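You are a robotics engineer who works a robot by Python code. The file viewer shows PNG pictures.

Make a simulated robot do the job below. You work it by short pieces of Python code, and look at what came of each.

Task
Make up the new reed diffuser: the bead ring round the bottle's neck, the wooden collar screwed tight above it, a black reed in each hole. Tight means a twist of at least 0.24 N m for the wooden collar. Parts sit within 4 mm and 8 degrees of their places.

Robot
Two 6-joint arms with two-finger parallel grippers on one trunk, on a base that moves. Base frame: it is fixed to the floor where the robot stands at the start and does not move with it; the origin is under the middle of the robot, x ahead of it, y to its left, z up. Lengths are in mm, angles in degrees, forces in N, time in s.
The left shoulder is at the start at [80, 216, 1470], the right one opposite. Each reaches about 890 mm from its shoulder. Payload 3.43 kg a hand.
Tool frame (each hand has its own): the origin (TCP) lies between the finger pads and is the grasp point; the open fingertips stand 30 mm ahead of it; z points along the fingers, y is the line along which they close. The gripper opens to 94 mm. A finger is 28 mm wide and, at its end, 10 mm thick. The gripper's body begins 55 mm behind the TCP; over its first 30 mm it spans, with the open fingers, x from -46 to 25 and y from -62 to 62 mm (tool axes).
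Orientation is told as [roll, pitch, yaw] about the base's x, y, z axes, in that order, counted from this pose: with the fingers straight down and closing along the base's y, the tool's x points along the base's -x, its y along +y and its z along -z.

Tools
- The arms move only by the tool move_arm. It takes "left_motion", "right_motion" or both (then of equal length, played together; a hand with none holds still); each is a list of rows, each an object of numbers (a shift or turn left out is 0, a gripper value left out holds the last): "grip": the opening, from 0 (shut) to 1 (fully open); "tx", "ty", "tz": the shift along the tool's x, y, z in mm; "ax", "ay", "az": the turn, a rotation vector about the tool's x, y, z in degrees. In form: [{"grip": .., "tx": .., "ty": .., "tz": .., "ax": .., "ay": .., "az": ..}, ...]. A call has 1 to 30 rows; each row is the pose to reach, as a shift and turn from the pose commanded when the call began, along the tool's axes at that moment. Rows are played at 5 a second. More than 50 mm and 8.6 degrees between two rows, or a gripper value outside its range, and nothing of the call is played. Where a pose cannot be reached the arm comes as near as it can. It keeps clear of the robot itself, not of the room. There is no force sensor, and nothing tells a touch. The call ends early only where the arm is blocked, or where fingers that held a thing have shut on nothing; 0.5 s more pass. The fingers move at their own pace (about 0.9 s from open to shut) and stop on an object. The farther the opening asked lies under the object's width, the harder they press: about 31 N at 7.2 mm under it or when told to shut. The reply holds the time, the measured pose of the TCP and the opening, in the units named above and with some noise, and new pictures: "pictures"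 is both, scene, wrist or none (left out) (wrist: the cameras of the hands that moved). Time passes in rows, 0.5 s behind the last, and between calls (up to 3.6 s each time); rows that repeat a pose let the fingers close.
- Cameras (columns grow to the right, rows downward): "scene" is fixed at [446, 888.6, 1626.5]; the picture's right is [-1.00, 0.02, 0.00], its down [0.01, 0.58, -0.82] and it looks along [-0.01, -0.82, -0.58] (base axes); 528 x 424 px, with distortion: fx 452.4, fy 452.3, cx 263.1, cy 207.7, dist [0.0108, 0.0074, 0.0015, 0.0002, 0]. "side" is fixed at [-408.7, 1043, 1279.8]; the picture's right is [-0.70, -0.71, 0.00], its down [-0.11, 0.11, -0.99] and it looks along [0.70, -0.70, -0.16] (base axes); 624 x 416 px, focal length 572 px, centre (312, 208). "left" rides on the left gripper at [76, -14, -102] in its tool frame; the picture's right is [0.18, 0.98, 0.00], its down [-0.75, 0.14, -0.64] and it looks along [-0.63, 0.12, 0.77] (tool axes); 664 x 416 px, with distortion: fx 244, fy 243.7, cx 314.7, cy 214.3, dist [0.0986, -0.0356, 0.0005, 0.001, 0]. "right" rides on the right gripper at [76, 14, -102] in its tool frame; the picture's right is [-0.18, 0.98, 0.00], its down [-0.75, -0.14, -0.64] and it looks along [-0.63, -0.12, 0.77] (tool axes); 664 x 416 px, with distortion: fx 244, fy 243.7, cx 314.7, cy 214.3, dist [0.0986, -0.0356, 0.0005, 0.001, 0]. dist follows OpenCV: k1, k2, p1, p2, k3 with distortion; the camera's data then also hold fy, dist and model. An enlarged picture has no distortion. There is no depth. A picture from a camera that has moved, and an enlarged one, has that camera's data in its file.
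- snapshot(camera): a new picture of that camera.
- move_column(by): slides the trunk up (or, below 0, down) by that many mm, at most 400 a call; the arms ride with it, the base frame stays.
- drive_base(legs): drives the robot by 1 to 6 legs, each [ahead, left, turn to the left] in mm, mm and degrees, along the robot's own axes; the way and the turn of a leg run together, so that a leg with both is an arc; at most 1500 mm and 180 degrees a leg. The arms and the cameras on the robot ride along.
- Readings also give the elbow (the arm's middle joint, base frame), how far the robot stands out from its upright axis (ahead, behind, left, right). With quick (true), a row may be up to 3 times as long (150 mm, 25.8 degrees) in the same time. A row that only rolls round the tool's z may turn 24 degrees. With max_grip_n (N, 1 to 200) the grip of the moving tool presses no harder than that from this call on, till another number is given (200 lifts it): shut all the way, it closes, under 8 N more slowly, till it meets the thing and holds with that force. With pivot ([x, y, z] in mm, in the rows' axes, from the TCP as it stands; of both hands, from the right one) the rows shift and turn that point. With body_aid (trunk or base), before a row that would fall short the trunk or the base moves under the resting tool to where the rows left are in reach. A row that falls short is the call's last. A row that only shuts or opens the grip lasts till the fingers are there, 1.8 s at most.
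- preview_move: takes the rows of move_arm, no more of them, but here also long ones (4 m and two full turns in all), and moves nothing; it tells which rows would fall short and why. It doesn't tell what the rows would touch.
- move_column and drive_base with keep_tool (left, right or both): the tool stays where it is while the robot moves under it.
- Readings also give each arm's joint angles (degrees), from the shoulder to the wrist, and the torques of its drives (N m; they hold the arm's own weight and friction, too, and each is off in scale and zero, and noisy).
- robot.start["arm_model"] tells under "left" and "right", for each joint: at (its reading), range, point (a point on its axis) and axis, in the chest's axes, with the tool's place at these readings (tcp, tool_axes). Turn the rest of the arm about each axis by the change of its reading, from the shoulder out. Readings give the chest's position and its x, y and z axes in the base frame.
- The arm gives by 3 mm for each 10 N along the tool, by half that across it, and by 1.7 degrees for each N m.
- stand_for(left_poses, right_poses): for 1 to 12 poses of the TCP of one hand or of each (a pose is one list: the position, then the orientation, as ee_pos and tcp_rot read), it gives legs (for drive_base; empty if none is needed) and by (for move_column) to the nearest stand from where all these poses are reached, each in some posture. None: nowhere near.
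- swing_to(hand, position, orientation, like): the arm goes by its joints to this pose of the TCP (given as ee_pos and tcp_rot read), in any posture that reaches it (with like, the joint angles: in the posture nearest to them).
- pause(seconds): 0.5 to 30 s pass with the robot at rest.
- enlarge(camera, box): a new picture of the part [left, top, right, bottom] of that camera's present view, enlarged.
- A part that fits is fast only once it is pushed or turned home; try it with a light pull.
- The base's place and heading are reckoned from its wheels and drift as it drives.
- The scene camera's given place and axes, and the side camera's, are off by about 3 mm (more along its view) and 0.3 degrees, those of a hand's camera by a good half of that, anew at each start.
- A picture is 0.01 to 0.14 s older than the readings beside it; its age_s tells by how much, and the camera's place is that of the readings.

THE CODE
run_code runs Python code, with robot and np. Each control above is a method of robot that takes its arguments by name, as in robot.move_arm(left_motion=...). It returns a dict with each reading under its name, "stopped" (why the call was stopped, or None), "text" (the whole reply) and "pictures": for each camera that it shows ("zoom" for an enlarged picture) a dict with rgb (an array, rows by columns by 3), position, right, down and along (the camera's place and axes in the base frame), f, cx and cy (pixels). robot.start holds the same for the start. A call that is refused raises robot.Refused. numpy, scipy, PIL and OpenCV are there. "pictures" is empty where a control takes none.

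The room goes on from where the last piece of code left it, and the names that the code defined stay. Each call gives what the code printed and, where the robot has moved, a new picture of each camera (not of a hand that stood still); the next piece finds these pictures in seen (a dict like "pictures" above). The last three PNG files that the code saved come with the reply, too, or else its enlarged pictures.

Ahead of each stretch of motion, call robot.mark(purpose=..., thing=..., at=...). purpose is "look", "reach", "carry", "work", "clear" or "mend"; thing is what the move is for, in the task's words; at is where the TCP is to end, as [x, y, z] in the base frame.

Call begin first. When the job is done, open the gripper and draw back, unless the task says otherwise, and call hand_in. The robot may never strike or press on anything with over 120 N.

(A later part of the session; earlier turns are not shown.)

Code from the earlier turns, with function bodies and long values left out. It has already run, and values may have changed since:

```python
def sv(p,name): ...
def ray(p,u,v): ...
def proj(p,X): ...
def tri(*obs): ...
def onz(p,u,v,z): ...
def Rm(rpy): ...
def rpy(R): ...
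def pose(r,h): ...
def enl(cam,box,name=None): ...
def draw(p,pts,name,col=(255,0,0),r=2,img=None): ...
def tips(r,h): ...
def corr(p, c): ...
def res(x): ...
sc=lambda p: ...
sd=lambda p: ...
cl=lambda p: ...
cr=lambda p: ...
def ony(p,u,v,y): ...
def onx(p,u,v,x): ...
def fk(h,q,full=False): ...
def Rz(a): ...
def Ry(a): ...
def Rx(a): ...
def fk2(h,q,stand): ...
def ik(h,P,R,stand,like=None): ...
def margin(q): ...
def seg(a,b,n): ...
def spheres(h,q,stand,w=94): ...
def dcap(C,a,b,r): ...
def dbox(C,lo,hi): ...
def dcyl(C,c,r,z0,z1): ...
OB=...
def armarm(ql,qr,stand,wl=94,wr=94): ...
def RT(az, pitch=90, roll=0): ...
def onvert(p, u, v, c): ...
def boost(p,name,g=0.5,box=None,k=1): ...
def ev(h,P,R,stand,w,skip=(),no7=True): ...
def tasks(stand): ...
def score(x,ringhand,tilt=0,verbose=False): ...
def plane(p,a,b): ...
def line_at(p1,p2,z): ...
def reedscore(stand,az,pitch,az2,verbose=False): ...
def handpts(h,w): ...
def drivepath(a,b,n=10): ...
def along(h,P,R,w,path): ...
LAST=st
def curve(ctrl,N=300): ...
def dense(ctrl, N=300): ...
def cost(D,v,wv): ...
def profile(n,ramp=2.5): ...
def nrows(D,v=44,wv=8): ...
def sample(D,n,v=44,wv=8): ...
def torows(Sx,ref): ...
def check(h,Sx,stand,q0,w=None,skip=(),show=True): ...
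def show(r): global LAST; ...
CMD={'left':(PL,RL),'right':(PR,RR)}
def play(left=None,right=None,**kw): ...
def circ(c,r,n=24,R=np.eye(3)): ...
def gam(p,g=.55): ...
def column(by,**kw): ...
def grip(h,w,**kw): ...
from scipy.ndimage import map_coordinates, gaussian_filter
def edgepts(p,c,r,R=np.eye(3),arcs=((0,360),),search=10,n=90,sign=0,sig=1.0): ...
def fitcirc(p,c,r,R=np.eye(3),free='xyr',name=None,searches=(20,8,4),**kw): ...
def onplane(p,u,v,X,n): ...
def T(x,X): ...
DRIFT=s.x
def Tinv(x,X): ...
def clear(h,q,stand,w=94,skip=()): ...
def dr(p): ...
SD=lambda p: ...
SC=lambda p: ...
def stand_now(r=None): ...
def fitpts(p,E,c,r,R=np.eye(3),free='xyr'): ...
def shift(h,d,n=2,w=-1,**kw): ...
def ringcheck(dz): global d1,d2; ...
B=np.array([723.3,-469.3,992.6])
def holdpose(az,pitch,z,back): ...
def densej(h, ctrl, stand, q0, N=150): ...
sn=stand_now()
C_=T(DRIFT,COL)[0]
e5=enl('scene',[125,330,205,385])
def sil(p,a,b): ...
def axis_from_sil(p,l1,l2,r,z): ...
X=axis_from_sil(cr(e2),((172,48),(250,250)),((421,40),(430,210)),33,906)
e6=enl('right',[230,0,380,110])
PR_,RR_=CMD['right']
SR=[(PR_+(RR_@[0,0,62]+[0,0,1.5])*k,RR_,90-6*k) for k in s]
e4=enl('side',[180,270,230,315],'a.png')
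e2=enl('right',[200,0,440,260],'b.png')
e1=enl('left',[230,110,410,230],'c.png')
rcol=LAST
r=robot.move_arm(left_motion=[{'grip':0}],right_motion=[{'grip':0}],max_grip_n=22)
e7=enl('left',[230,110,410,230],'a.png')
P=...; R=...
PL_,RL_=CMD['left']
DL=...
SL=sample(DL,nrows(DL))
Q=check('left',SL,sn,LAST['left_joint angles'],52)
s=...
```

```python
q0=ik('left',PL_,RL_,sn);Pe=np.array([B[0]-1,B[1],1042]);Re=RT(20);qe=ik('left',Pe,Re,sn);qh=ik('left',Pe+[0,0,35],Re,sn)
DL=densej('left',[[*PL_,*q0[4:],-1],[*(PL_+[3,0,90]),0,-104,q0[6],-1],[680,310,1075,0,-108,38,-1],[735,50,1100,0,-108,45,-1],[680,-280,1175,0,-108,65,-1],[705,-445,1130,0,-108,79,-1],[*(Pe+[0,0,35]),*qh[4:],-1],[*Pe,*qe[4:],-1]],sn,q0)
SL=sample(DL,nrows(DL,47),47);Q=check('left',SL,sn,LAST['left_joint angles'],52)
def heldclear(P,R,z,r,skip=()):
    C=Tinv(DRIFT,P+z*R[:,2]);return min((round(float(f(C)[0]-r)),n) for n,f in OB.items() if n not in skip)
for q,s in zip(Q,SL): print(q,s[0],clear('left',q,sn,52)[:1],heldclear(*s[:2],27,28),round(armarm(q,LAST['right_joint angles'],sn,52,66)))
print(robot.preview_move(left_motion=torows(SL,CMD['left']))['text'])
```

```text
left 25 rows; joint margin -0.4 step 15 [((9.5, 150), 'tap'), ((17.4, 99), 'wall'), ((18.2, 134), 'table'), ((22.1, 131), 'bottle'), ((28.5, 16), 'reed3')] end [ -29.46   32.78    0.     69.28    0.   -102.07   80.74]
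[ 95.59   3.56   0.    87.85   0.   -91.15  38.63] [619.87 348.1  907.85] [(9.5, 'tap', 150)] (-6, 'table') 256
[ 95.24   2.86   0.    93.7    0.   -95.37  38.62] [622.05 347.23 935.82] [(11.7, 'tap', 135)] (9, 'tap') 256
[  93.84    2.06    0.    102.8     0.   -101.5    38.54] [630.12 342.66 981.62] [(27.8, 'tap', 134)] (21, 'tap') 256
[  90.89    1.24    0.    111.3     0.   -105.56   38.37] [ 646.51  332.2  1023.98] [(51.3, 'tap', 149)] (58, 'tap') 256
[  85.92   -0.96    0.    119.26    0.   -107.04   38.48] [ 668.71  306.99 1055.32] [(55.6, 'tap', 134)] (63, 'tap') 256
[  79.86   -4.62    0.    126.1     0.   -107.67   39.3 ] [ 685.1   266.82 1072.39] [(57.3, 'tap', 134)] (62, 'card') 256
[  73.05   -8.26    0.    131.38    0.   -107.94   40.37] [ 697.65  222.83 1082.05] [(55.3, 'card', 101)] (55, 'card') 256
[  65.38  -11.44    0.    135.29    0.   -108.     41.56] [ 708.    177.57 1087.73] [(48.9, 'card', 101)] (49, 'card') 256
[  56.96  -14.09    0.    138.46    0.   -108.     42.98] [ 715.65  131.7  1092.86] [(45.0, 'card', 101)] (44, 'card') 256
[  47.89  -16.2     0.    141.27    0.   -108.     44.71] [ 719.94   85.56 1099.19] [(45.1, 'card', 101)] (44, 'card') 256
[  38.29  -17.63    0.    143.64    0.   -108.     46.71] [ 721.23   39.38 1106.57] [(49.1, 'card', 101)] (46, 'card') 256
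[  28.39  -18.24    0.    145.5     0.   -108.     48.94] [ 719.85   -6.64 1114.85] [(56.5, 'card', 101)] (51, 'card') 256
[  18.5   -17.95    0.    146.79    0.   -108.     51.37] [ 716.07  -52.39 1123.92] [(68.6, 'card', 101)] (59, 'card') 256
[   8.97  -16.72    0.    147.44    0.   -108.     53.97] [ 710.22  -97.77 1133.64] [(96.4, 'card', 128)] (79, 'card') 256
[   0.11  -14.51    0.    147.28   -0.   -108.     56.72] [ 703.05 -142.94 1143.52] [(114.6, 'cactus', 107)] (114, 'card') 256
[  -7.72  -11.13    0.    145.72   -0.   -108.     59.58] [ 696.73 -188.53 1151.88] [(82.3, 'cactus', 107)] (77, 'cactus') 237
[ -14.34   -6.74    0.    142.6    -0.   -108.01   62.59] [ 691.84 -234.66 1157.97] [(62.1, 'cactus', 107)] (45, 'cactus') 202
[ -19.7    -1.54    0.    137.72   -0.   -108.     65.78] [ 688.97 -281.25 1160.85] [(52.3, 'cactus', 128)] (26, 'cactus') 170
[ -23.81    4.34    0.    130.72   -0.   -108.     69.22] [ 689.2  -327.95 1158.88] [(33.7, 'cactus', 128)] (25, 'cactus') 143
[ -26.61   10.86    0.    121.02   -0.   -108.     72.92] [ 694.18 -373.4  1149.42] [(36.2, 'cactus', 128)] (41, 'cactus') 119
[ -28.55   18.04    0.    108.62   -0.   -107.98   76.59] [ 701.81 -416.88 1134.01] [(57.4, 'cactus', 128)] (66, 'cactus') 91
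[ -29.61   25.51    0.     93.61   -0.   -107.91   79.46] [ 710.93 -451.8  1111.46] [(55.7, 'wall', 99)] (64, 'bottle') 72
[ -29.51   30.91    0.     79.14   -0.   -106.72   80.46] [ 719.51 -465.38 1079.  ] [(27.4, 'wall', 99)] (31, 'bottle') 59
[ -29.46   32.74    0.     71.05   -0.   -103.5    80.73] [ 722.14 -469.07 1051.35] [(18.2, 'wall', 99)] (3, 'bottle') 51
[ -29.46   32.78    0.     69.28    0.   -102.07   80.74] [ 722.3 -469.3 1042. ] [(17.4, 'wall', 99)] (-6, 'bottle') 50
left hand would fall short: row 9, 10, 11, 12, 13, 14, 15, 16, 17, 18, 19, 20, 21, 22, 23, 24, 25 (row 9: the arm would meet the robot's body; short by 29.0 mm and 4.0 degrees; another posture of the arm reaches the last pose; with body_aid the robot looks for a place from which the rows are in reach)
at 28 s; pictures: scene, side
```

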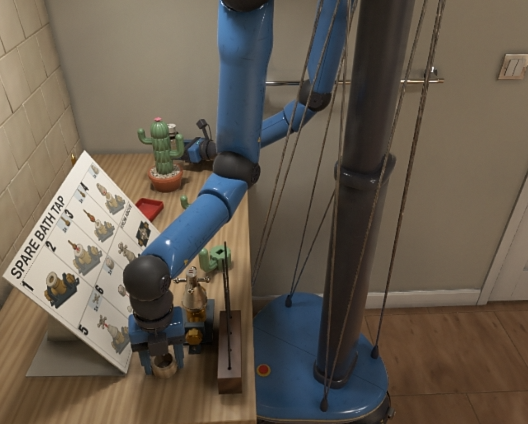

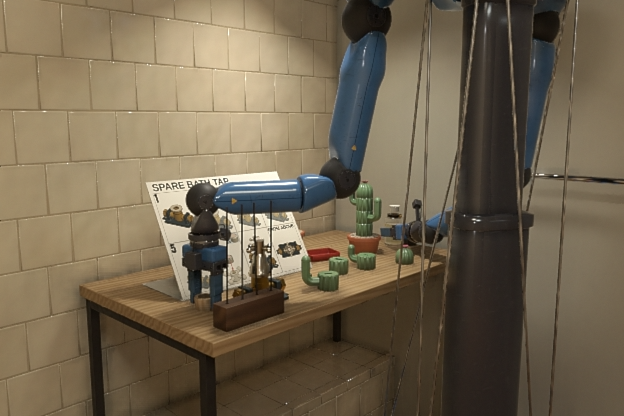

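```python
DL=densej('left',[[*PL_,*q0[4:],-1],[*(PL_+[3,0,95]),0,-104,q0[6],-1],[710,320,1140,0,-109,38,-1],[870,40,1225,0,-109,45,-1],[760,-280,1195,0,-109,65,-1],[722,-445,1130,0,-109,79,-1],[*(Pe+[0,0,35]),*qh[4:],-1],[*Pe,*qe[4:],-1]],sn,q0)
SL=sample(DL,nrows(DL,48),48);Q=check('left',SL,sn,LAST['left_joint angles'],52)
for q,s in zip(Q,SL): print(q,s[0],clear('left',q,sn,52)[:1],heldclear(*s[:2],27,28))
print(robot.preview_move(left_motion=torows(SL,CMD['left']))['text'])
```

```text
left 27 rows; joint margin 3.7 step 14 [((9.5, 150), 'tap'), ((17.4, 99), 'wall'), ((18.4, 134), 'table'), ((22.1, 131), 'bottle'), ((28.6, 16), 'reed3')] end [ -29.46   32.78    0.     69.28   -0.   -102.07   80.74]
[ 95.59   3.5    0.    87.95   0.   -91.09  38.63] [619.89 348.12 908.03] [(9.5, 'tap', 150)] (-6, 'table')
[ 95.21   2.66   0.    94.05   0.   -95.05  38.62] [622.42 347.57 936.54] [(12.1, 'tap', 135)] (9, 'tap')
[  93.83    1.83    0.    103.32    0.   -100.56   38.56] [631.39 345.02 983.3 ] [(30.2, 'tap', 134)] (24, 'tap')
[  91.48    1.57    0.    111.56    0.   -104.47   38.46] [ 646.69  340.31 1028.21] [(59.0, 'tap', 149)] (64, 'tap')
[  88.21    1.77    0.    118.66    0.   -106.61   38.31] [ 668.3   333.31 1070.12] [(73.3, 'card', 107)] (76, 'card')
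[  83.64    1.58    0.    125.04    0.   -107.72   38.45] [ 694.07  315.86 1105.93] [(68.3, 'card', 107)] (69, 'card')
[  77.94    0.89    0.    130.55    0.   -108.4    38.99] [ 720.21  287.04 1133.36] [(59.3, 'card', 107)] (59, 'card')
[  71.58    0.25    0.    134.87    0.   -108.78   39.75] [ 745.41  252.42 1154.33] [(48.3, 'card', 107)] (46, 'card')
[  64.81   -0.01    0.    137.97    0.   -108.96   40.64] [ 769.54  214.69 1170.74] [(37.4, 'card', 107)] (32, 'card')
[  57.83    0.29    0.    139.89    0.   -109.     41.62] [ 792.72  175.13 1183.95] [(38.3, 'card', 107)] (19, 'card')
[  50.8     0.86    0.    141.12    0.   -109.     42.83] [ 812.69  133.25 1194.94] [(45.9, 'card', 131)] (19, 'card')
[  43.72    1.37    0.    142.05    0.   -109.     44.4 ] [ 827.23   88.7  1203.73] [(41.3, 'card', 134)] (26, 'card')
[  36.61    1.71    0.    142.71    0.   -109.     46.31] [ 835.52   42.17 1209.91] [(42.4, 'card', 134)] (34, 'card')
[  29.47    1.85    0.    143.13    0.   -109.     48.54] [ 837.13   -5.35 1213.25] [(44.5, 'card', 134)] (37, 'card')
[  22.31    1.8     0.    143.27   -0.   -109.     51.04] [ 832.26  -52.78 1213.77] [(45.8, 'card', 134)] (37, 'card')
[  15.14    1.68    0.    143.05   -0.   -109.     53.72] [ 821.58  -99.2  1211.7 ] [(51.7, 'card', 128)] (50, 'card')
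[   8.      1.74    0.    142.28   -0.   -109.     56.53] [ 806.69 -144.35 1207.56] [(79.0, 'card', 128)] (84, 'card')
[   1.02    2.64    0.    140.32   -0.   -109.     59.43] [ 791.67 -189.32 1202.19] [(119.4, 'card', 128)] (126, 'cactus')
[  -5.57    4.45    0.    137.04   -0.   -109.     62.43] [ 777.18 -234.28 1195.41] [(104.8, 'cactus', 134)] (88, 'cactus')
[ -11.6     7.11    0.    132.33   -0.   -109.     65.56] [ 763.43 -279.14 1186.79] [(68.9, 'cactus', 134)] (58, 'cactus')
[ -16.95   10.59    0.    126.01   -0.   -109.     68.88] [ 750.75 -323.75 1175.57] [(44.0, 'cactus', 134)] (41, 'cactus')
[ -21.51   14.93    0.    117.65   -0.   -109.     72.44] [ 739.82 -367.64 1160.45] [(39.8, 'cactus', 134)] (43, 'cactus')
[ -25.34   20.19    0.    106.9    -0.   -108.93   76.03] [ 730.34 -410.25 1141.2 ] [(53.4, 'cactus', 128)] (62, 'cactus')
[ -28.26   26.42    0.     93.01   -0.   -108.62   79.16] [ 723.06 -448.06 1115.77] [(56.7, 'wall', 99)] (68, 'bottle')
[ -29.25   31.38    0.     78.52   -0.   -106.96   80.45] [ 722.25 -465.18 1079.87] [(26.5, 'wall', 99)] (32, 'bottle')
[ -29.45   32.77    0.     71.02   -0.   -103.54   80.73] [ 722.3  -469.06 1051.54] [(18.1, 'wall', 99)] (4, 'bottle')
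[ -29.46   32.78    0.     69.28   -0.   -102.07   80.74] [ 722.3 -469.3 1042. ] [(17.4, 'wall', 99)] (-6, 'bottle')
every row is in reach
at 28 s; pictures: scene, side
```

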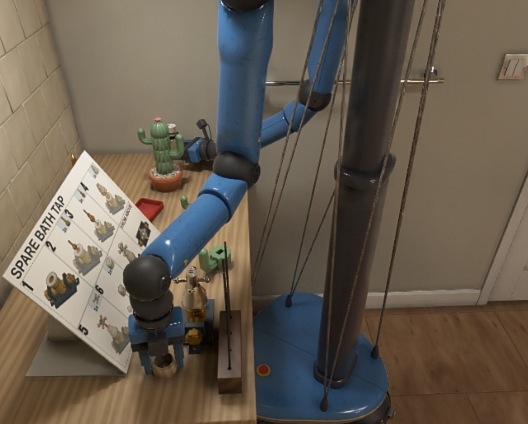

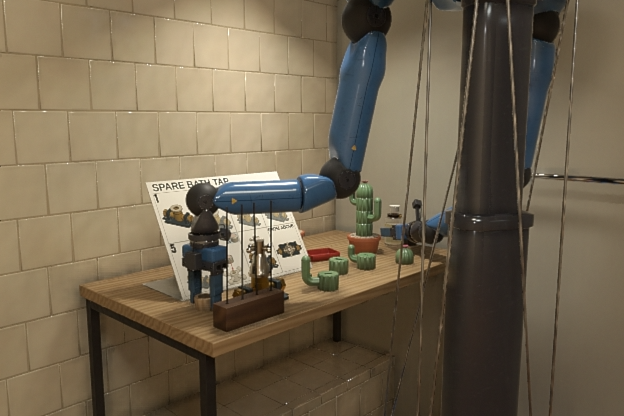

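```python
DL=densej('left',[[*PL_,*q0[4:],-1],[*(PL_+[3,0,95]),0,-104,q0[6],-1],[705,328,1160,0,-109,38,-1],[872,40,1228,0,-109,45,-1],[760,-280,1195,0,-109,65,-1],[722,-445,1130,0,-109,79,-1],[*(Pe+[0,0,35]),*qh[4:],-1],[*Pe,*qe[4:],-1]],sn,q0)
SL=sample(DL,29,48);Q=check('left',SL,sn,LAST['left_joint angles'],52);print([heldclear(*s[:2],27,28)[0] for s in SL])
pv=robot.preview_move(left_motion=torows(SL,CMD['left']))['text'];print(pv)
if pv.startswith('every row'):
    robot.mark(purpose='carry',thing='wooden collar',at=[723,-469,1012])
    r=play(left=SL)
    k1_=enl('left',[230,100,410,230]);k2_=enl('side',[378,186,414,222]);k3_=enl('right',[190,0,380,130])
    draw(k1_,[],'a.png',img=gam(k1_,.7));sv(k2_,'b.png');sv(k3_,'c.png')
```

```text
left 29 rows; joint margin 3.6 step 14 [((9.5, 150), 'tap'), ((17.4, 99), 'wall'), ((17.8, 134), 'table'), ((22.1, 131), 'bottle'), ((28.5, 16), 'reed3')] end [ -29.46   32.78    0.     69.28    0.   -102.07   80.74]
[-7, 9, 21, 57, 80, 82, 75, 65, 51, 37, 28, 28, 33, 39, 41, 40, 45, 71, 107, 108, 75, 50, 40, 46, 66, 65, 30, 3, -6]
every row is in reach
t 34.4 stopped None stand [ 274.85 -136.08  -31.29 1501.4 ]
left [ 723.  -469.3 1042. ] [-0.1 -0.1 20.2] 49.7 [ -29.5   32.8    0.    69.4    0.  -102.1   81. ] [-0.4  17.86 -0.38  6.23 -0.03  0.05  0.13]
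right [ 713.1 -465.2  909.5] [ -0.2  80.2 157.8] 65.7 [-26.    0.5   0.   58.9  40.4  25.9 145.5] [ 0.27 12.93  0.4   4.63 -0.1   0.72 -0.03]
at 34 s; pictures: scene, left, side, a.png, b.png, c.png
```

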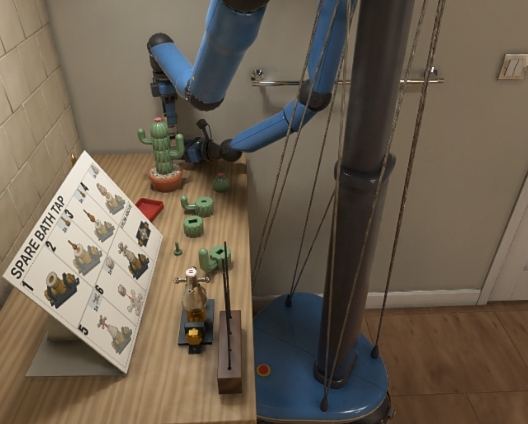

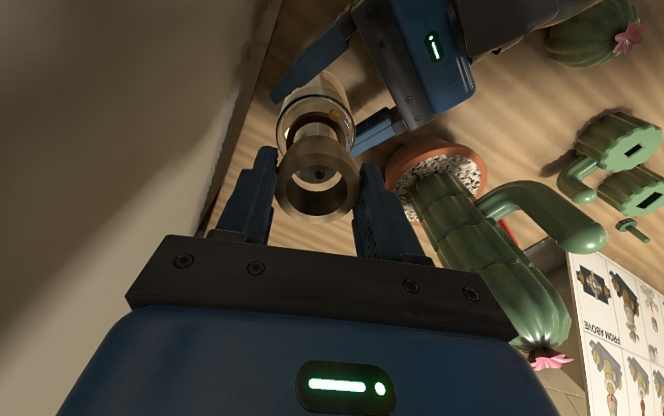

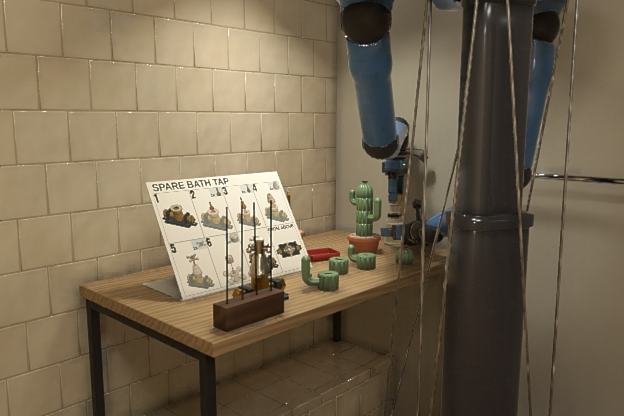

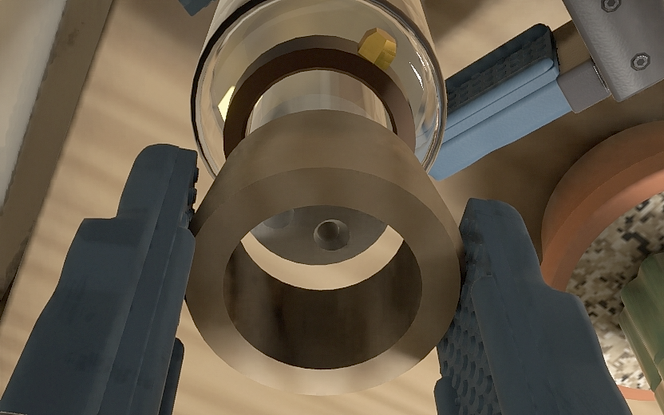

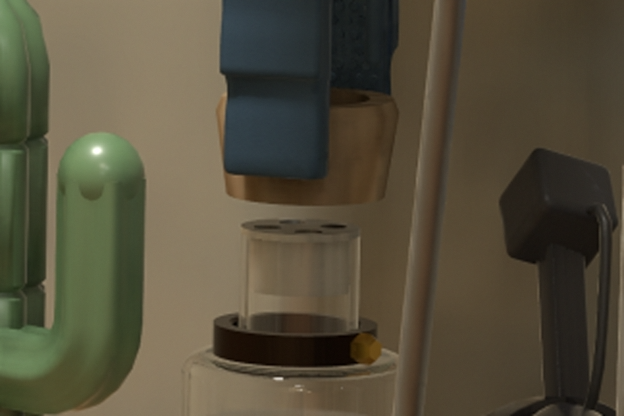

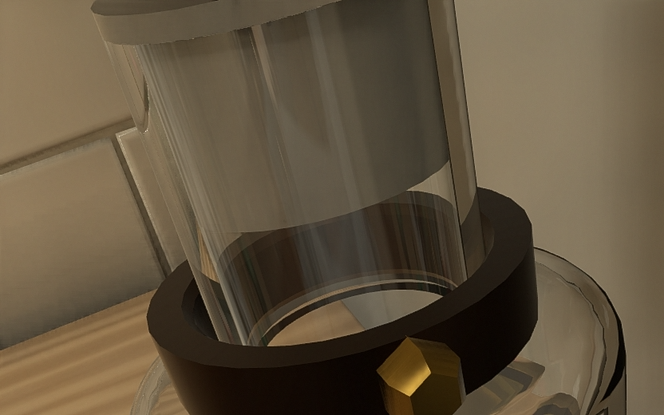

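```python
cb_=(onvert(SD(k2_),226,191,B)+onvert(SD(k2_),385,195,B))/2;fl=(onvert(SD(k2_),241,226,B)+onvert(SD(k2_),361,228,B))/2;ct_=(onvert(SD(k2_),217,108,B)+onvert(SD(k2_),399,111,B))/2
print(ct_,cb_,fl)
def collarcheck(p,gap,name='a.png'):
    P,R=pose(LAST,'left')
    o=fitcirc(cl(p),P+R@[-2.3,-.8,12.8],17.79,R,free='xyz',searches=(6,3))
    o2=fitcirc(cl(p),o[0]+R@[0,0,28],18.6,R,free='xyr',arcs=((125,235),),searches=(8,4,3))
    b=fitcirc(cl(p),o2[0]+R@[0,0,gap],17.0,R,free='xy',arcs=((130,230),),name=name,searches=(10,5,3))
    print('top',R.T@(o[0]-P),o[3],'bottom',R.T@(o2[0]-P),o2[1],o2[3],'neck-bottom',R.T@(b[0]-o2[0]),b[3],b[0])
collarcheck(k1_,cb_[1]-fl[1])
```

```text
[  -0.8  1026.93] [  -0.83 1002.81] [ -1.82 992.93]
top [-1.75 -1.69 11.6 ] 0.007 bottom [-2.19 -1.6  39.6 ] 17.927561639362576 0.001 neck-bottom [-1.   -0.86  9.88] 0.002 [ 726.95 -470.56  992.53]
at 34 s; pictures: a.png
```

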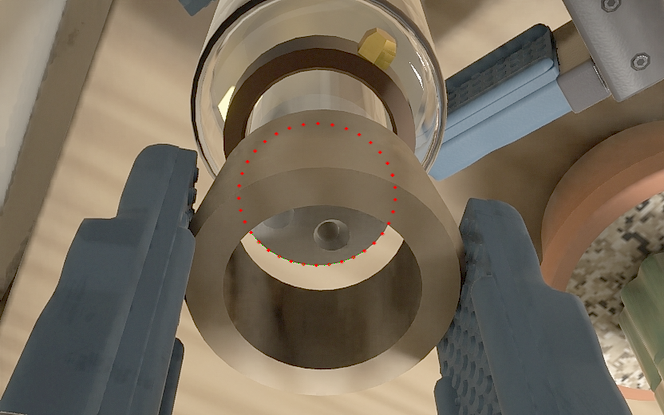

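```python
P,R=CMD['left']
r=play(left=[(P+R@[-1.2,-.85,z],R,-1) for z in(3,6.5,10,13.5,17,21,24)])
def look3():
    global k1_,k2_,k3_
    k1_=enl('left',[230,100,410,230]);k2_=enl('side',[378,190,414,222]);k3_=enl('right',[190,0,380,160])
    draw(k1_,[],'a.png',img=gam(k1_,.7));draw(k2_,[],'b.png',img=gam(k2_,.8));draw(k3_,[],'c.png',img=gam(k3_,.7))
look3()
```

```text
t 36.0 stopped None stand [ 274.95 -136.18  -31.29 1501.4 ]
left [ 724.  -469.5 1017.1] [ 0.   0.  20.2] 49.7 [-29.4  32.7   0.   65.2   0.  -97.9  80.9] [-0.51 18.23 -0.27  6.26  0.02  0.07  0.11]
right [ 713.1 -465.2  909.5] [ -0.2  80.1 157.8] 65.7 [-26.    0.5   0.   58.9  40.6  25.8 145.4] [ 0.16 12.72  0.44  4.62 -0.33  0.8   0.03]
at 36 s; pictures: scene, left, side, a.png, b.png, c.png
```

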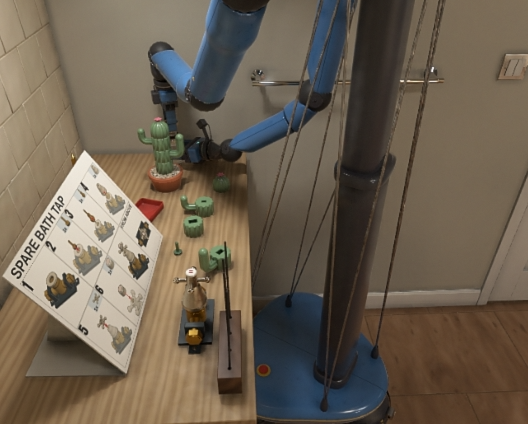

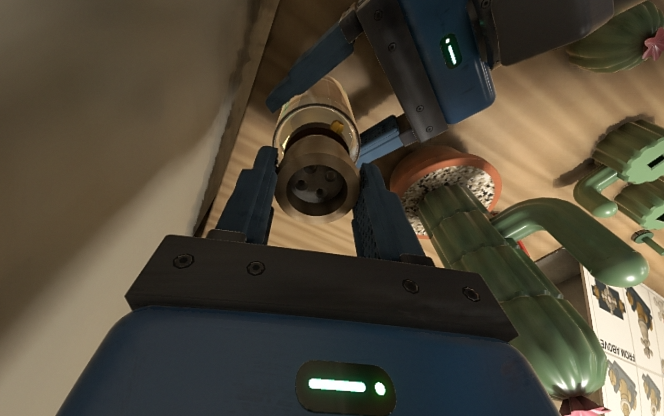

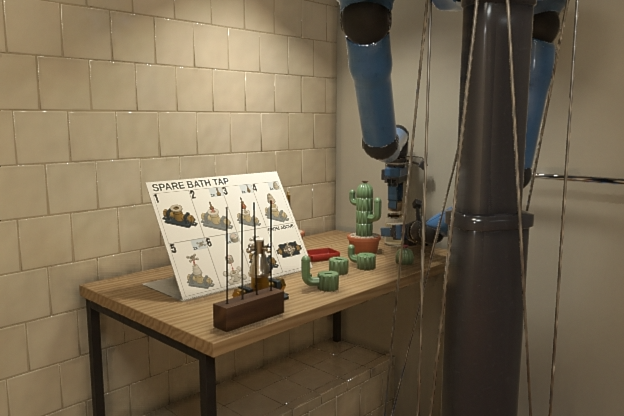

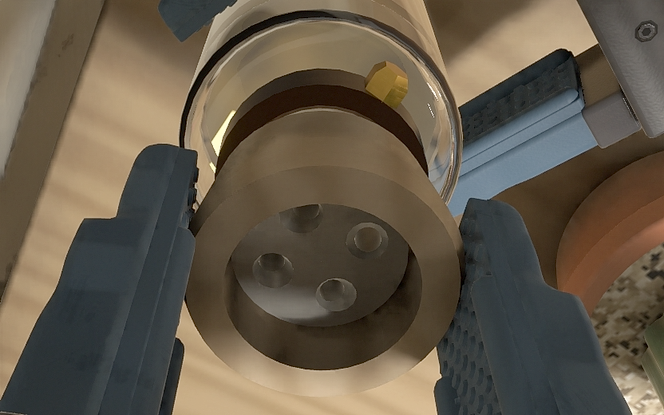

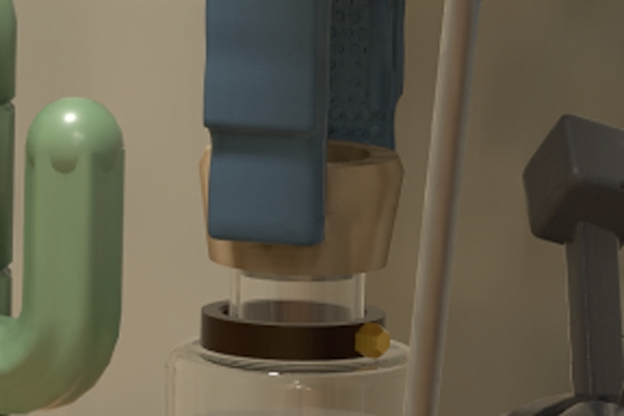

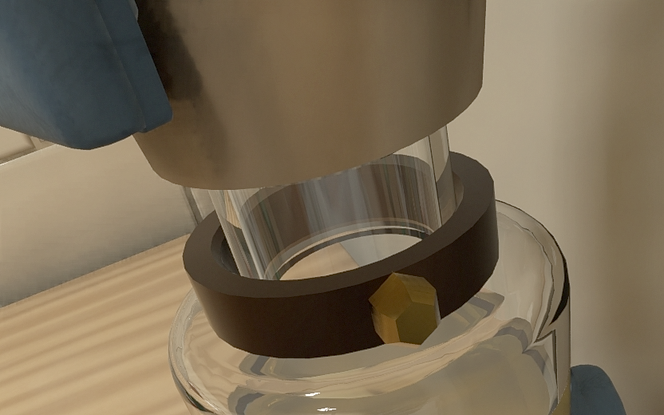

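```python
r=shift('left',[0,0,-10],4);look3()
```

```text
t 36.9 stopped None stand [ 274.55 -135.88  -31.29 1501.5 ]
left [ 724.  -470.5 1010. ] [ 0.  -0.1 20.2] 49.8 [-29.4  32.8   0.   63.7  -0.1 -96.5  80.8] [-0.81 16.57 -0.3   6.03 -0.1   0.59  0.09]
right [ 713.  -465.1  909.3] [ -0.2  79.9 157.9] 65.7 [-25.9   0.5   0.   58.9  40.5  25.7 145.4] [ 0.35 13.13  0.45  5.12 -0.39  0.96 -0.04]
at 37 s; pictures: scene, left, side, a.png, b.png, c.png
```

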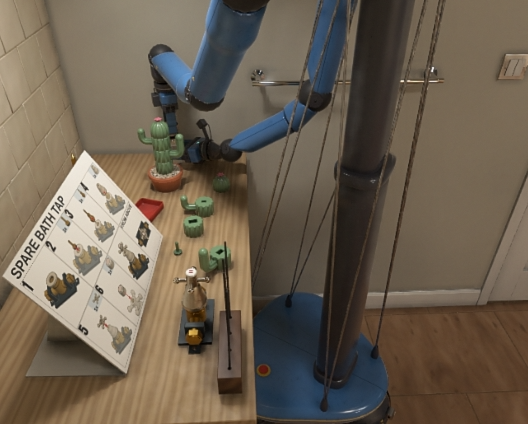

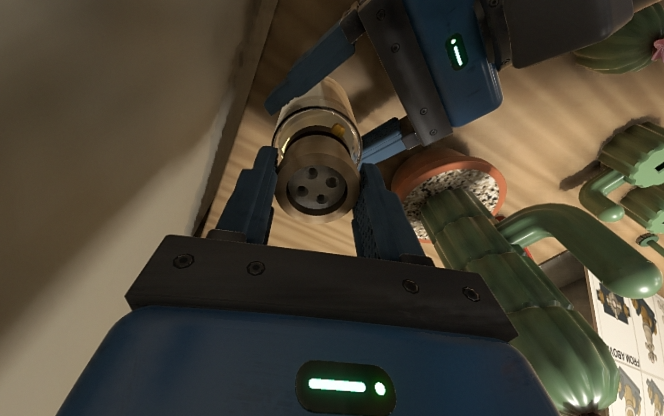

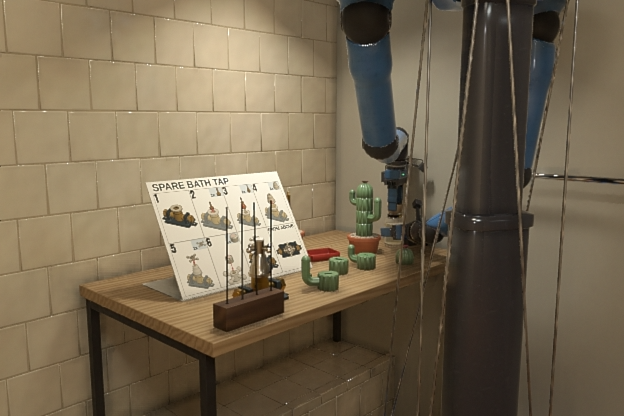

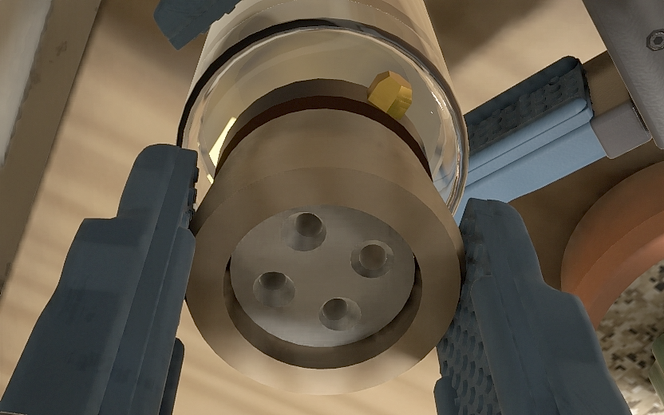

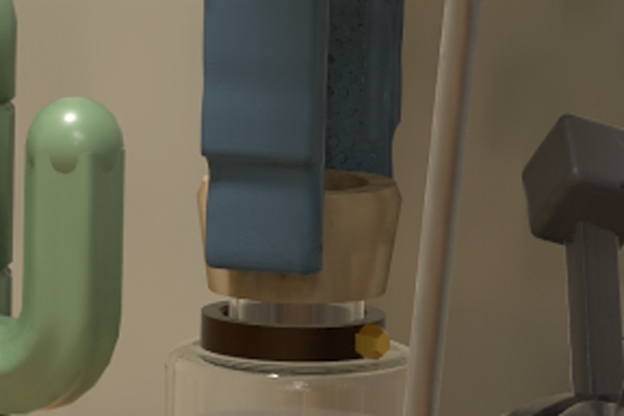

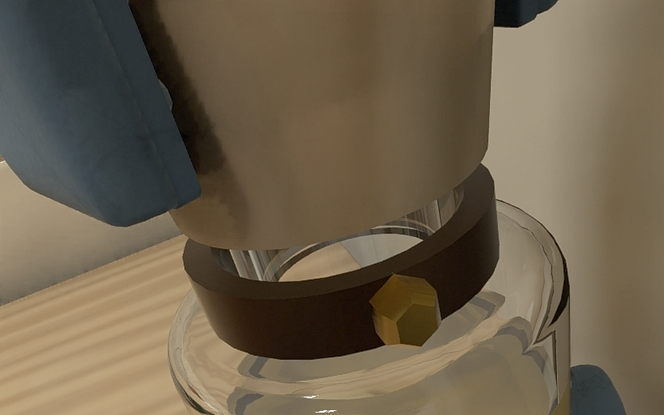

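```python
for a in range(20,-221,-20):
    q=ik('left',CMD['left'][0]-[0,0,4],RT(a),sn);print(a,round(q[6]),clear('left',q,sn,50,('bottle',))[:2],round(armarm(q,LAST['right_joint angles'],sn,62,66)))
def screw(deg,dz,n,piv=(0,0,0),ramp=2,**kw):
    P,R=CMD['left'];piv=np.array(piv,float);Sx=[]
    for k in profile(n,ramp):
        Rk=R@Rz(deg*k);Sx.append((P+R@piv-Rk@piv+R@[0,0,dz*k],Rk,-1))
    return play(left=Sx,**kw)
def gap(p=None,name=None):
    p=cr(p or k3_)
    rg=fitcirc(p,GAP['ring'],23.5,free='xyz',arcs=((100,150),(200,250)),searches=(4,3))
    return rg
k3_0=k3_;k1_0=k1_
robot.mark(purpose='work',thing='wooden collar',at=[724,-470,1005])
r=screw(110,1.0,9,(-.8,0,0));look3()
```

```text
20 81 [(17.0, 'wall', 99), (75.4, 'cactus', 78)] 46
0 61 [(28.9, 'wall', 24), (77.7, 'cactus', 81)] 45
-20 41 [(27.2, 'wall', 24), (75.4, 'cactus', 84)] 47
-40 21 [(30.7, 'wall', 24), (79.3, 'cactus', 84)] 45
-60 1 [(29.6, 'wall', 87), (64.7, 'cactus', 99)] 39
-80 -19 [(31.4, 'wall', 87), (43.0, 'cactus', 99)] 32
-100 -39 [(30.5, 'wall', 96), (33.8, 'cactus', 99)] 31
-120 -59 [(29.9, 'wall', 96), (42.1, 'cactus', 99)] 31
-140 -79 [(29.4, 'wall', 78), (63.5, 'cactus', 99)] 36
-160 -99 [(27.1, 'wall', 78), (75.4, 'cactus', 30)] 46
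-180 -119 [(28.9, 'wall', 84), (77.7, 'cactus', 27)] 45
-200 -139 [(27.2, 'wall', 84), (75.4, 'cactus', 24)] 47
-220 -159 [(11.6, 'wall', 99), (79.3, 'cactus', 24)] 45
t 39.0 stopped None stand [ 274.55 -135.88  -31.29 1501.4 ]
left [ 724.1 -470.1 1008.6] [  0.   -0.2 -89.7] 49.8 [-29.2  32.5   0.   63.9   0.2 -96.3 -29.1] [ 0.05 15.14 -0.11  5.29 -0.21 -0.08  0.04]
right [ 713.1 -465.   909.2] [  0.2  79.9 158.2] 65.7 [-26.    0.5   0.   58.8  40.8  25.8 145.1] [ 0.82 12.97  0.46  5.44 -0.39  1.22  0.17]
at 39 s; pictures: scene, left, side, a.png, b.png, c.png
```

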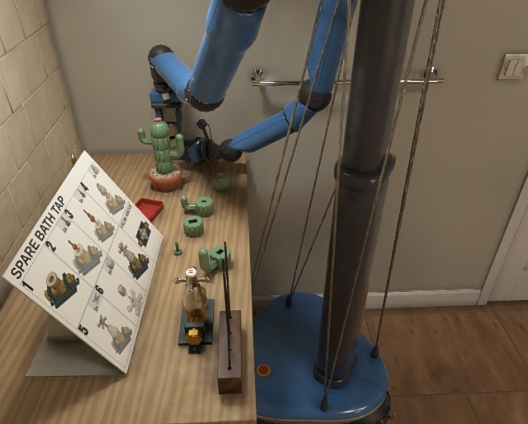

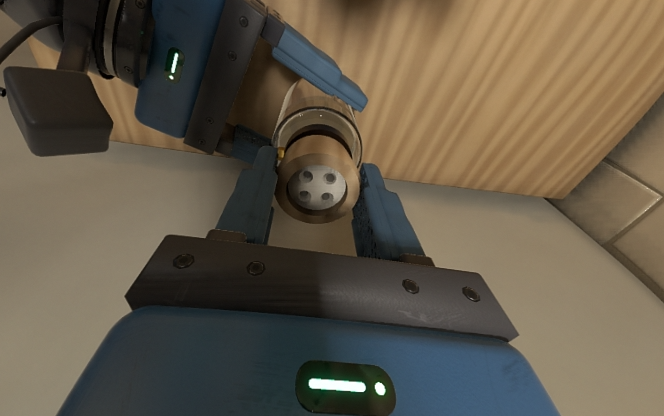

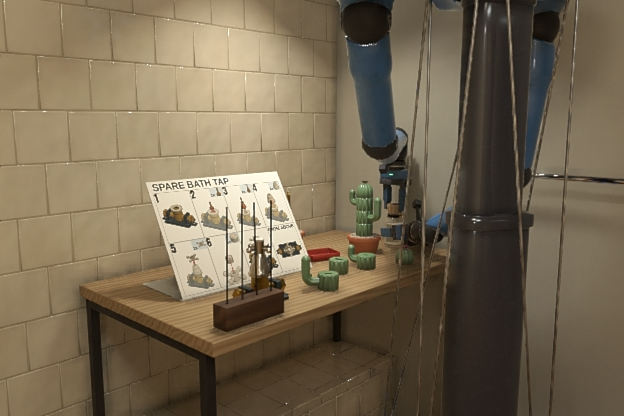

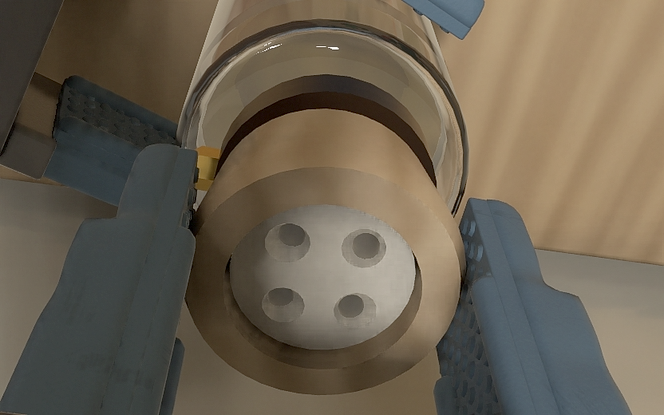

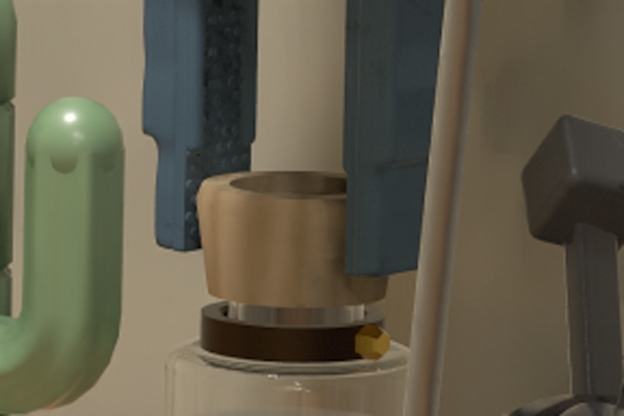

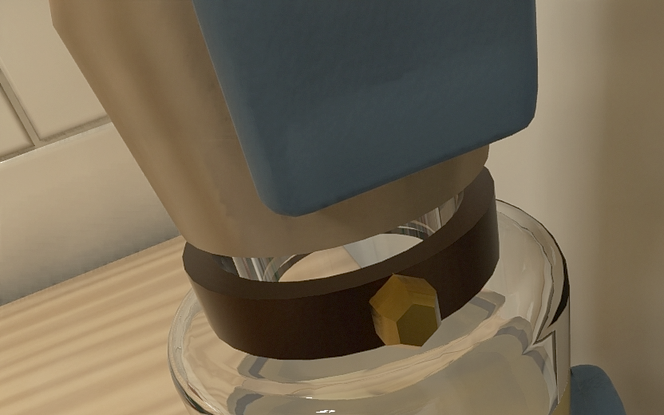

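```python
k3_1=k3_
r=screw(118,0.4,8,(-.8,0,0));look3();k3_2=k3_
def gapm(p,name=None,z0=None):
    p=cr(p)
    c0,_,_=fitpts(p,[(184,258),(215,289),(280,300),(350,290),(450,250),(495,200)],[B[0],B[1],964],23.5,np.eye(3),'xyz')
    rg=fitcirc(p,c0,23.5,free='xyz',arcs=((70,160),(195,250)),searches=(4,3))
    return rg
rg=gapm(k3_0);print(rg[0],rg[3])
def edge_v(p,u,v0,v1):
    g=gaussian_filter(p['rgb'].astype(float),1)[v0:v1,u-2:u+3].mean(1);d=np.abs(np.gradient(g,axis=0)).sum(1);return v0+d.argmax()
```

```text
t 41.0 stopped None stand [ 274.55 -135.68  -31.29 1501.4 ]
left [ 724.8 -470.3 1008.6] [  0.    0.1 152.4] 49.8 [ -29.3   32.8    0.    63.4   -0.1  -96.  -147. ] [ 0.61 15.47 -0.51  5.4  -0.27 -0.12  0.04]
right [ 713.1 -465.   909.2] [  0.1  79.9 158.1] 65.7 [-26.    0.5   0.   58.9  40.9  25.7 145.1] [ 0.47 13.9   0.38  5.09 -0.22  1.2  -0.03]
[ 723.25 -468.54  963.34] 0.035
at 41 s; pictures: scene, left, side, a.png, b.png, c.png
```

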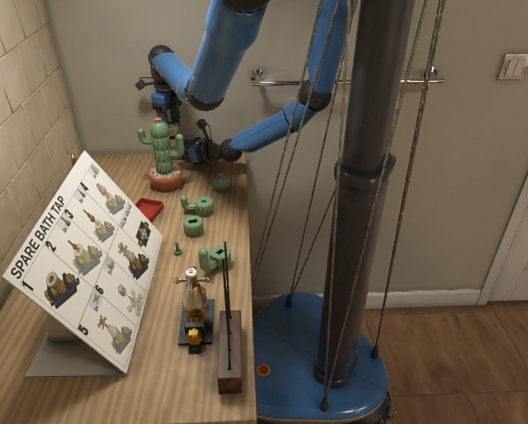

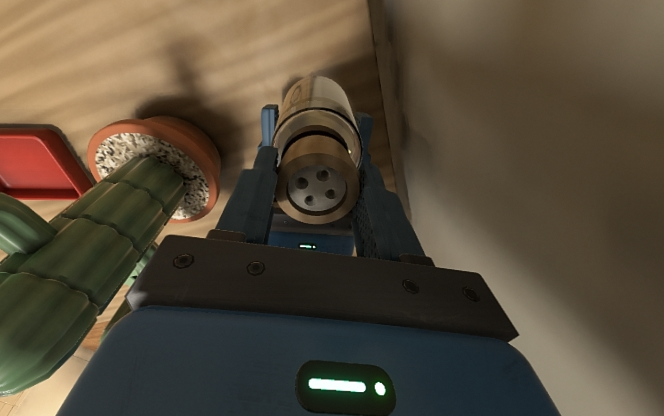

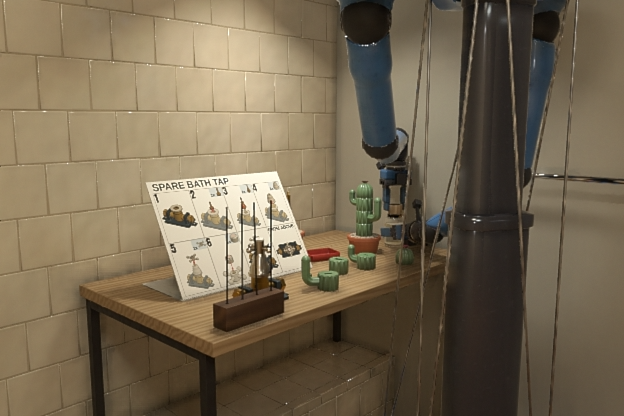

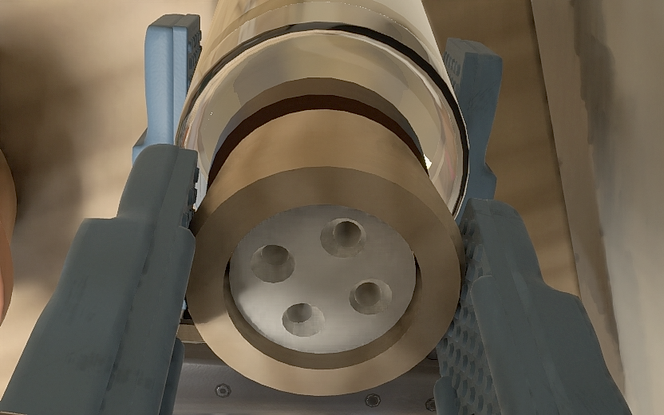

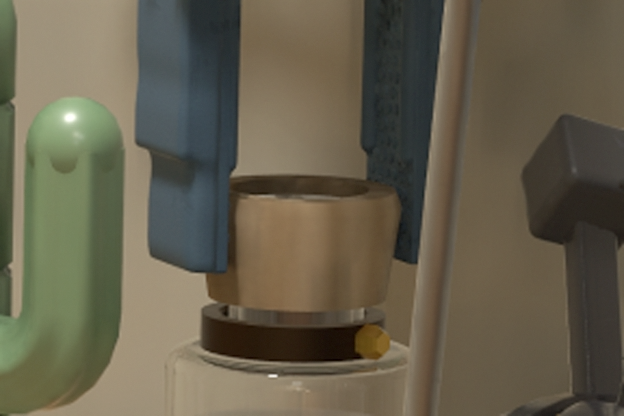

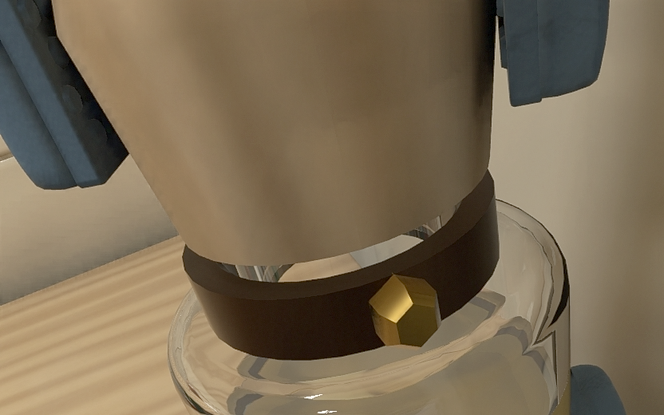

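```python
def back(deg,force):
    r=grip('left',62)
    r=screw(-deg,0,12,(-.8,0,0))
    r=grip('left',0,max_grip_n=force)
back(228,18)
k3_3=enl('right',[190,0,380,160])
r=screw(228,2.2,14,(-.8,0,0));look3();k3_4=k3_
```

```text
t 41.9 stopped None stand [ 274.85 -136.08  -31.29 1501.4 ]
left [ 724.7 -470.3 1006.4] [  0.    0.1 152.3] 61.7 [ -29.3   32.7    0.    63.1   -0.1  -95.8 -147.1] [-0.67 18.63 -0.31  7.17 -0.05 -0.01  0.09]
right [ 713.1 -465.1  909.3] [  0.   79.9 157.9] 65.7 [-26.    0.4   0.   59.   40.8  25.7 145.1] [ 0.89 14.23  0.48  5.03 -0.37  1.01  0.04]
t 44.8 stopped None stand [ 274.95 -136.08  -31.29 1501.4 ]
left [ 724.2 -470.  1005.6] [ 0.   0.1 20.2] 61.7 [-29.3  32.8   0.   63.    0.1 -95.8  80.8] [ 0.32 17.95 -0.48  6.48 -0.02 -0.02  0.1 ]
right [ 713.1 -465.2  909.3] [  0.   79.9 157.9] 65.7 [-26.    0.4   0.   59.   40.8  25.7 145.1] [ 0.42 12.97  0.6   5.04 -0.22  0.98 -0.07]
t 45.8 stopped None stand [ 274.75 -135.98  -31.29 1501.4 ]
left [ 724.1 -470.  1005.6] [ 0.1  0.1 20.2] 50.9 [-29.3  32.8   0.   62.9   0.1 -95.8  80.8] [-1.01 18.8  -0.9   6.02 -0.01 -0.03  0.08]
right [ 713.1 -465.2  909.3] [  0.   79.9 157.8] 65.7 [-26.    0.5   0.   58.9  40.8  25.7 145.1] [ 0.23 12.83  0.45  5.41 -0.19  0.89 -0.14]
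t 49.5 stopped None stand [ 276.45 -136.58  -31.29 1501.1 ]
left [ 725.7 -470.7 1005.5] [ -0.1   0.  152. ] 50.9 [ -29.3   32.9    0.    62.5    0.   -95.5 -147.4] [-0.09 20.17 -0.18  8.42 -0.19 -0.24  0.14]
right [ 713.3 -465.3  909.3] [  0.   79.8 158. ] 65.7 [-26.    0.4   0.   59.1  40.9  25.6 145.1] [ 0.92 12.03  0.51  4.85 -0.23  0.79  0.01]
at 50 s; pictures: scene, left, side, a.png, b.png, c.png
```

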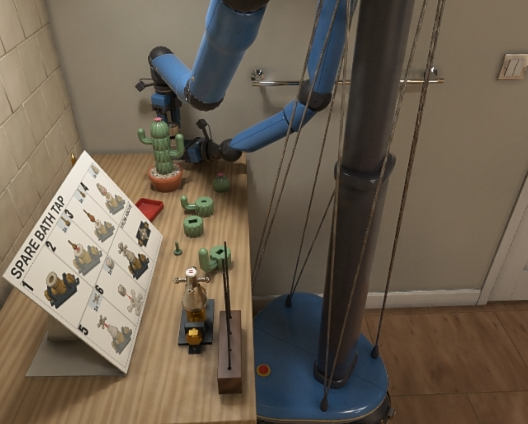

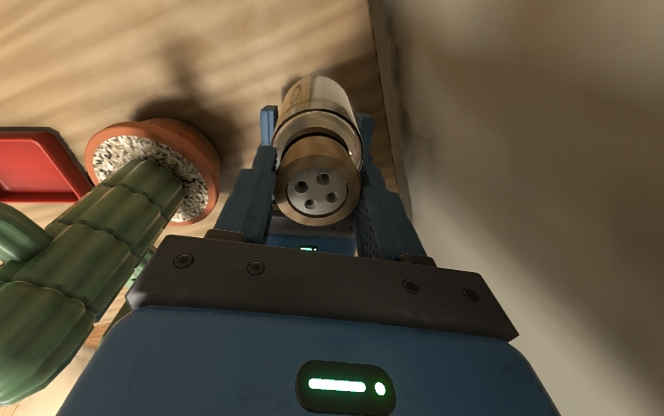

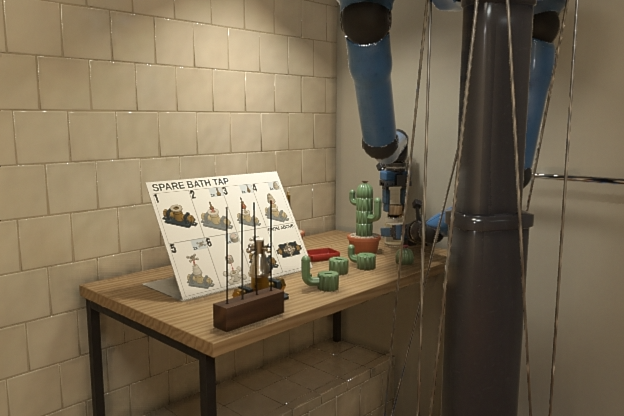

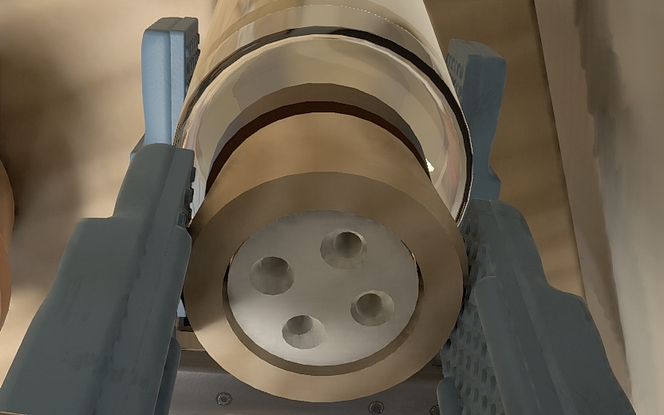

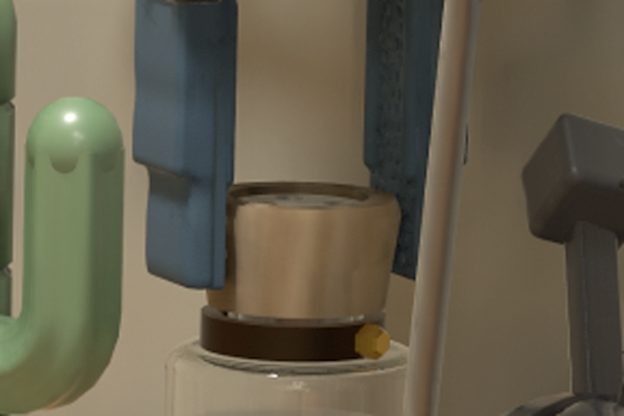

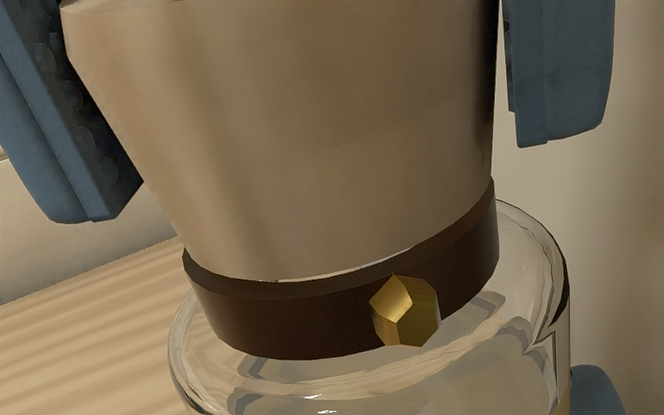

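```python
back(228,12)
def tq(n=12):
    A=[]
    for i in range(n):
        s=robot.snapshot(camera='side')
        if 'left_joint torques' not in s: print(s.keys());return
        A.append(list(s['left_joint torques'])+list(s['right_joint torques']))
    A=np.array(A);print('L',A.mean(0)[:7],'sd7 %.3f'%A.std(0)[6],'R',A.mean(0)[7:]);return A.mean(0)
t0=tq()
r=screw(175,1.5,12,(-.8,0,0));look3();k3_5=k3_;t1=tq()
```

```text
t 51.1 stopped None stand [ 276.25 -136.38  -31.29 1501.1 ]
left [ 725.1 -470.3 1005.8] [ -0.1  -0.1 152. ] 61.6 [ -29.3   32.9    0.    62.6    0.1  -95.7 -147.4] [-0.19 17.88 -0.22  6.56  0.01  0.    0.07]
right [ 713.2 -465.2  909.3] [  0.   79.8 158. ] 65.7 [-26.    0.5   0.   59.   40.8  25.7 145.2] [ 0.04 11.97  0.4   5.04 -0.54  0.94  0.17]
t 53.9 stopped None stand [ 276.35 -136.48  -31.29 1501.1 ]
left [ 724.2 -470.5 1004.2] [ 0.2  0.1 20.2] 61.6 [-29.3  32.7   0.   62.8   0.1 -95.7  80.9] [-0.4  18.81 -0.34  6.41  0.01  0.04  0.07]
right [ 713.2 -465.2  909.2] [  0.   79.8 158. ] 65.7 [-26.    0.5   0.   59.   40.7  25.7 145.2] [ 0.25 13.14  0.4   5.05 -0.21  0.99 -0.06]
t 55.0 stopped None stand [ 276.15 -136.68  -31.29 1501.1 ]
left [ 723.5 -469.3 1005. ] [ 0.1  0.1 20.2] 50.1 [-29.4  32.7   0.   62.8   0.2 -95.6  80.9] [ 0.62 16.65 -0.02  6.38 -0.24 -0.34  0.08]
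right [ 713.2 -465.1  909.3] [  0.4  79.9 158.4] 65.7 [-26.    0.5   0.   59.   40.8  25.7 145.1] [ 0.72 12.83  0.33  4.88 -0.01  1.23  0.  ]
dict_keys(['stopped', 'text', 'taken', 'pictures'])
t 57.8 stopped None stand [ 276.55 -136.58  -31.29 1501.1 ]
left [ 725.  -469.1 1003.4] [  -0.1    0.  -155. ] 49.9 [-29.2  32.6   0.   62.7   0.  -95.3 -94.5] [-0.46 17.16 -0.16  5.61  0.05 -0.62  0.1 ]
right [ 713.  -465.1  909.3] [  0.1  80.  158. ] 65.7 [-26.1   0.4   0.   59.   40.8  25.9 145.1] [ 0.78 13.61  0.46  4.69 -0.27  1.02  0.02]
dict_keys(['stopped', 'text', 'taken', 'pictures'])
at 58 s; pictures: scene, left, side, a.png, b.png, c.png
```

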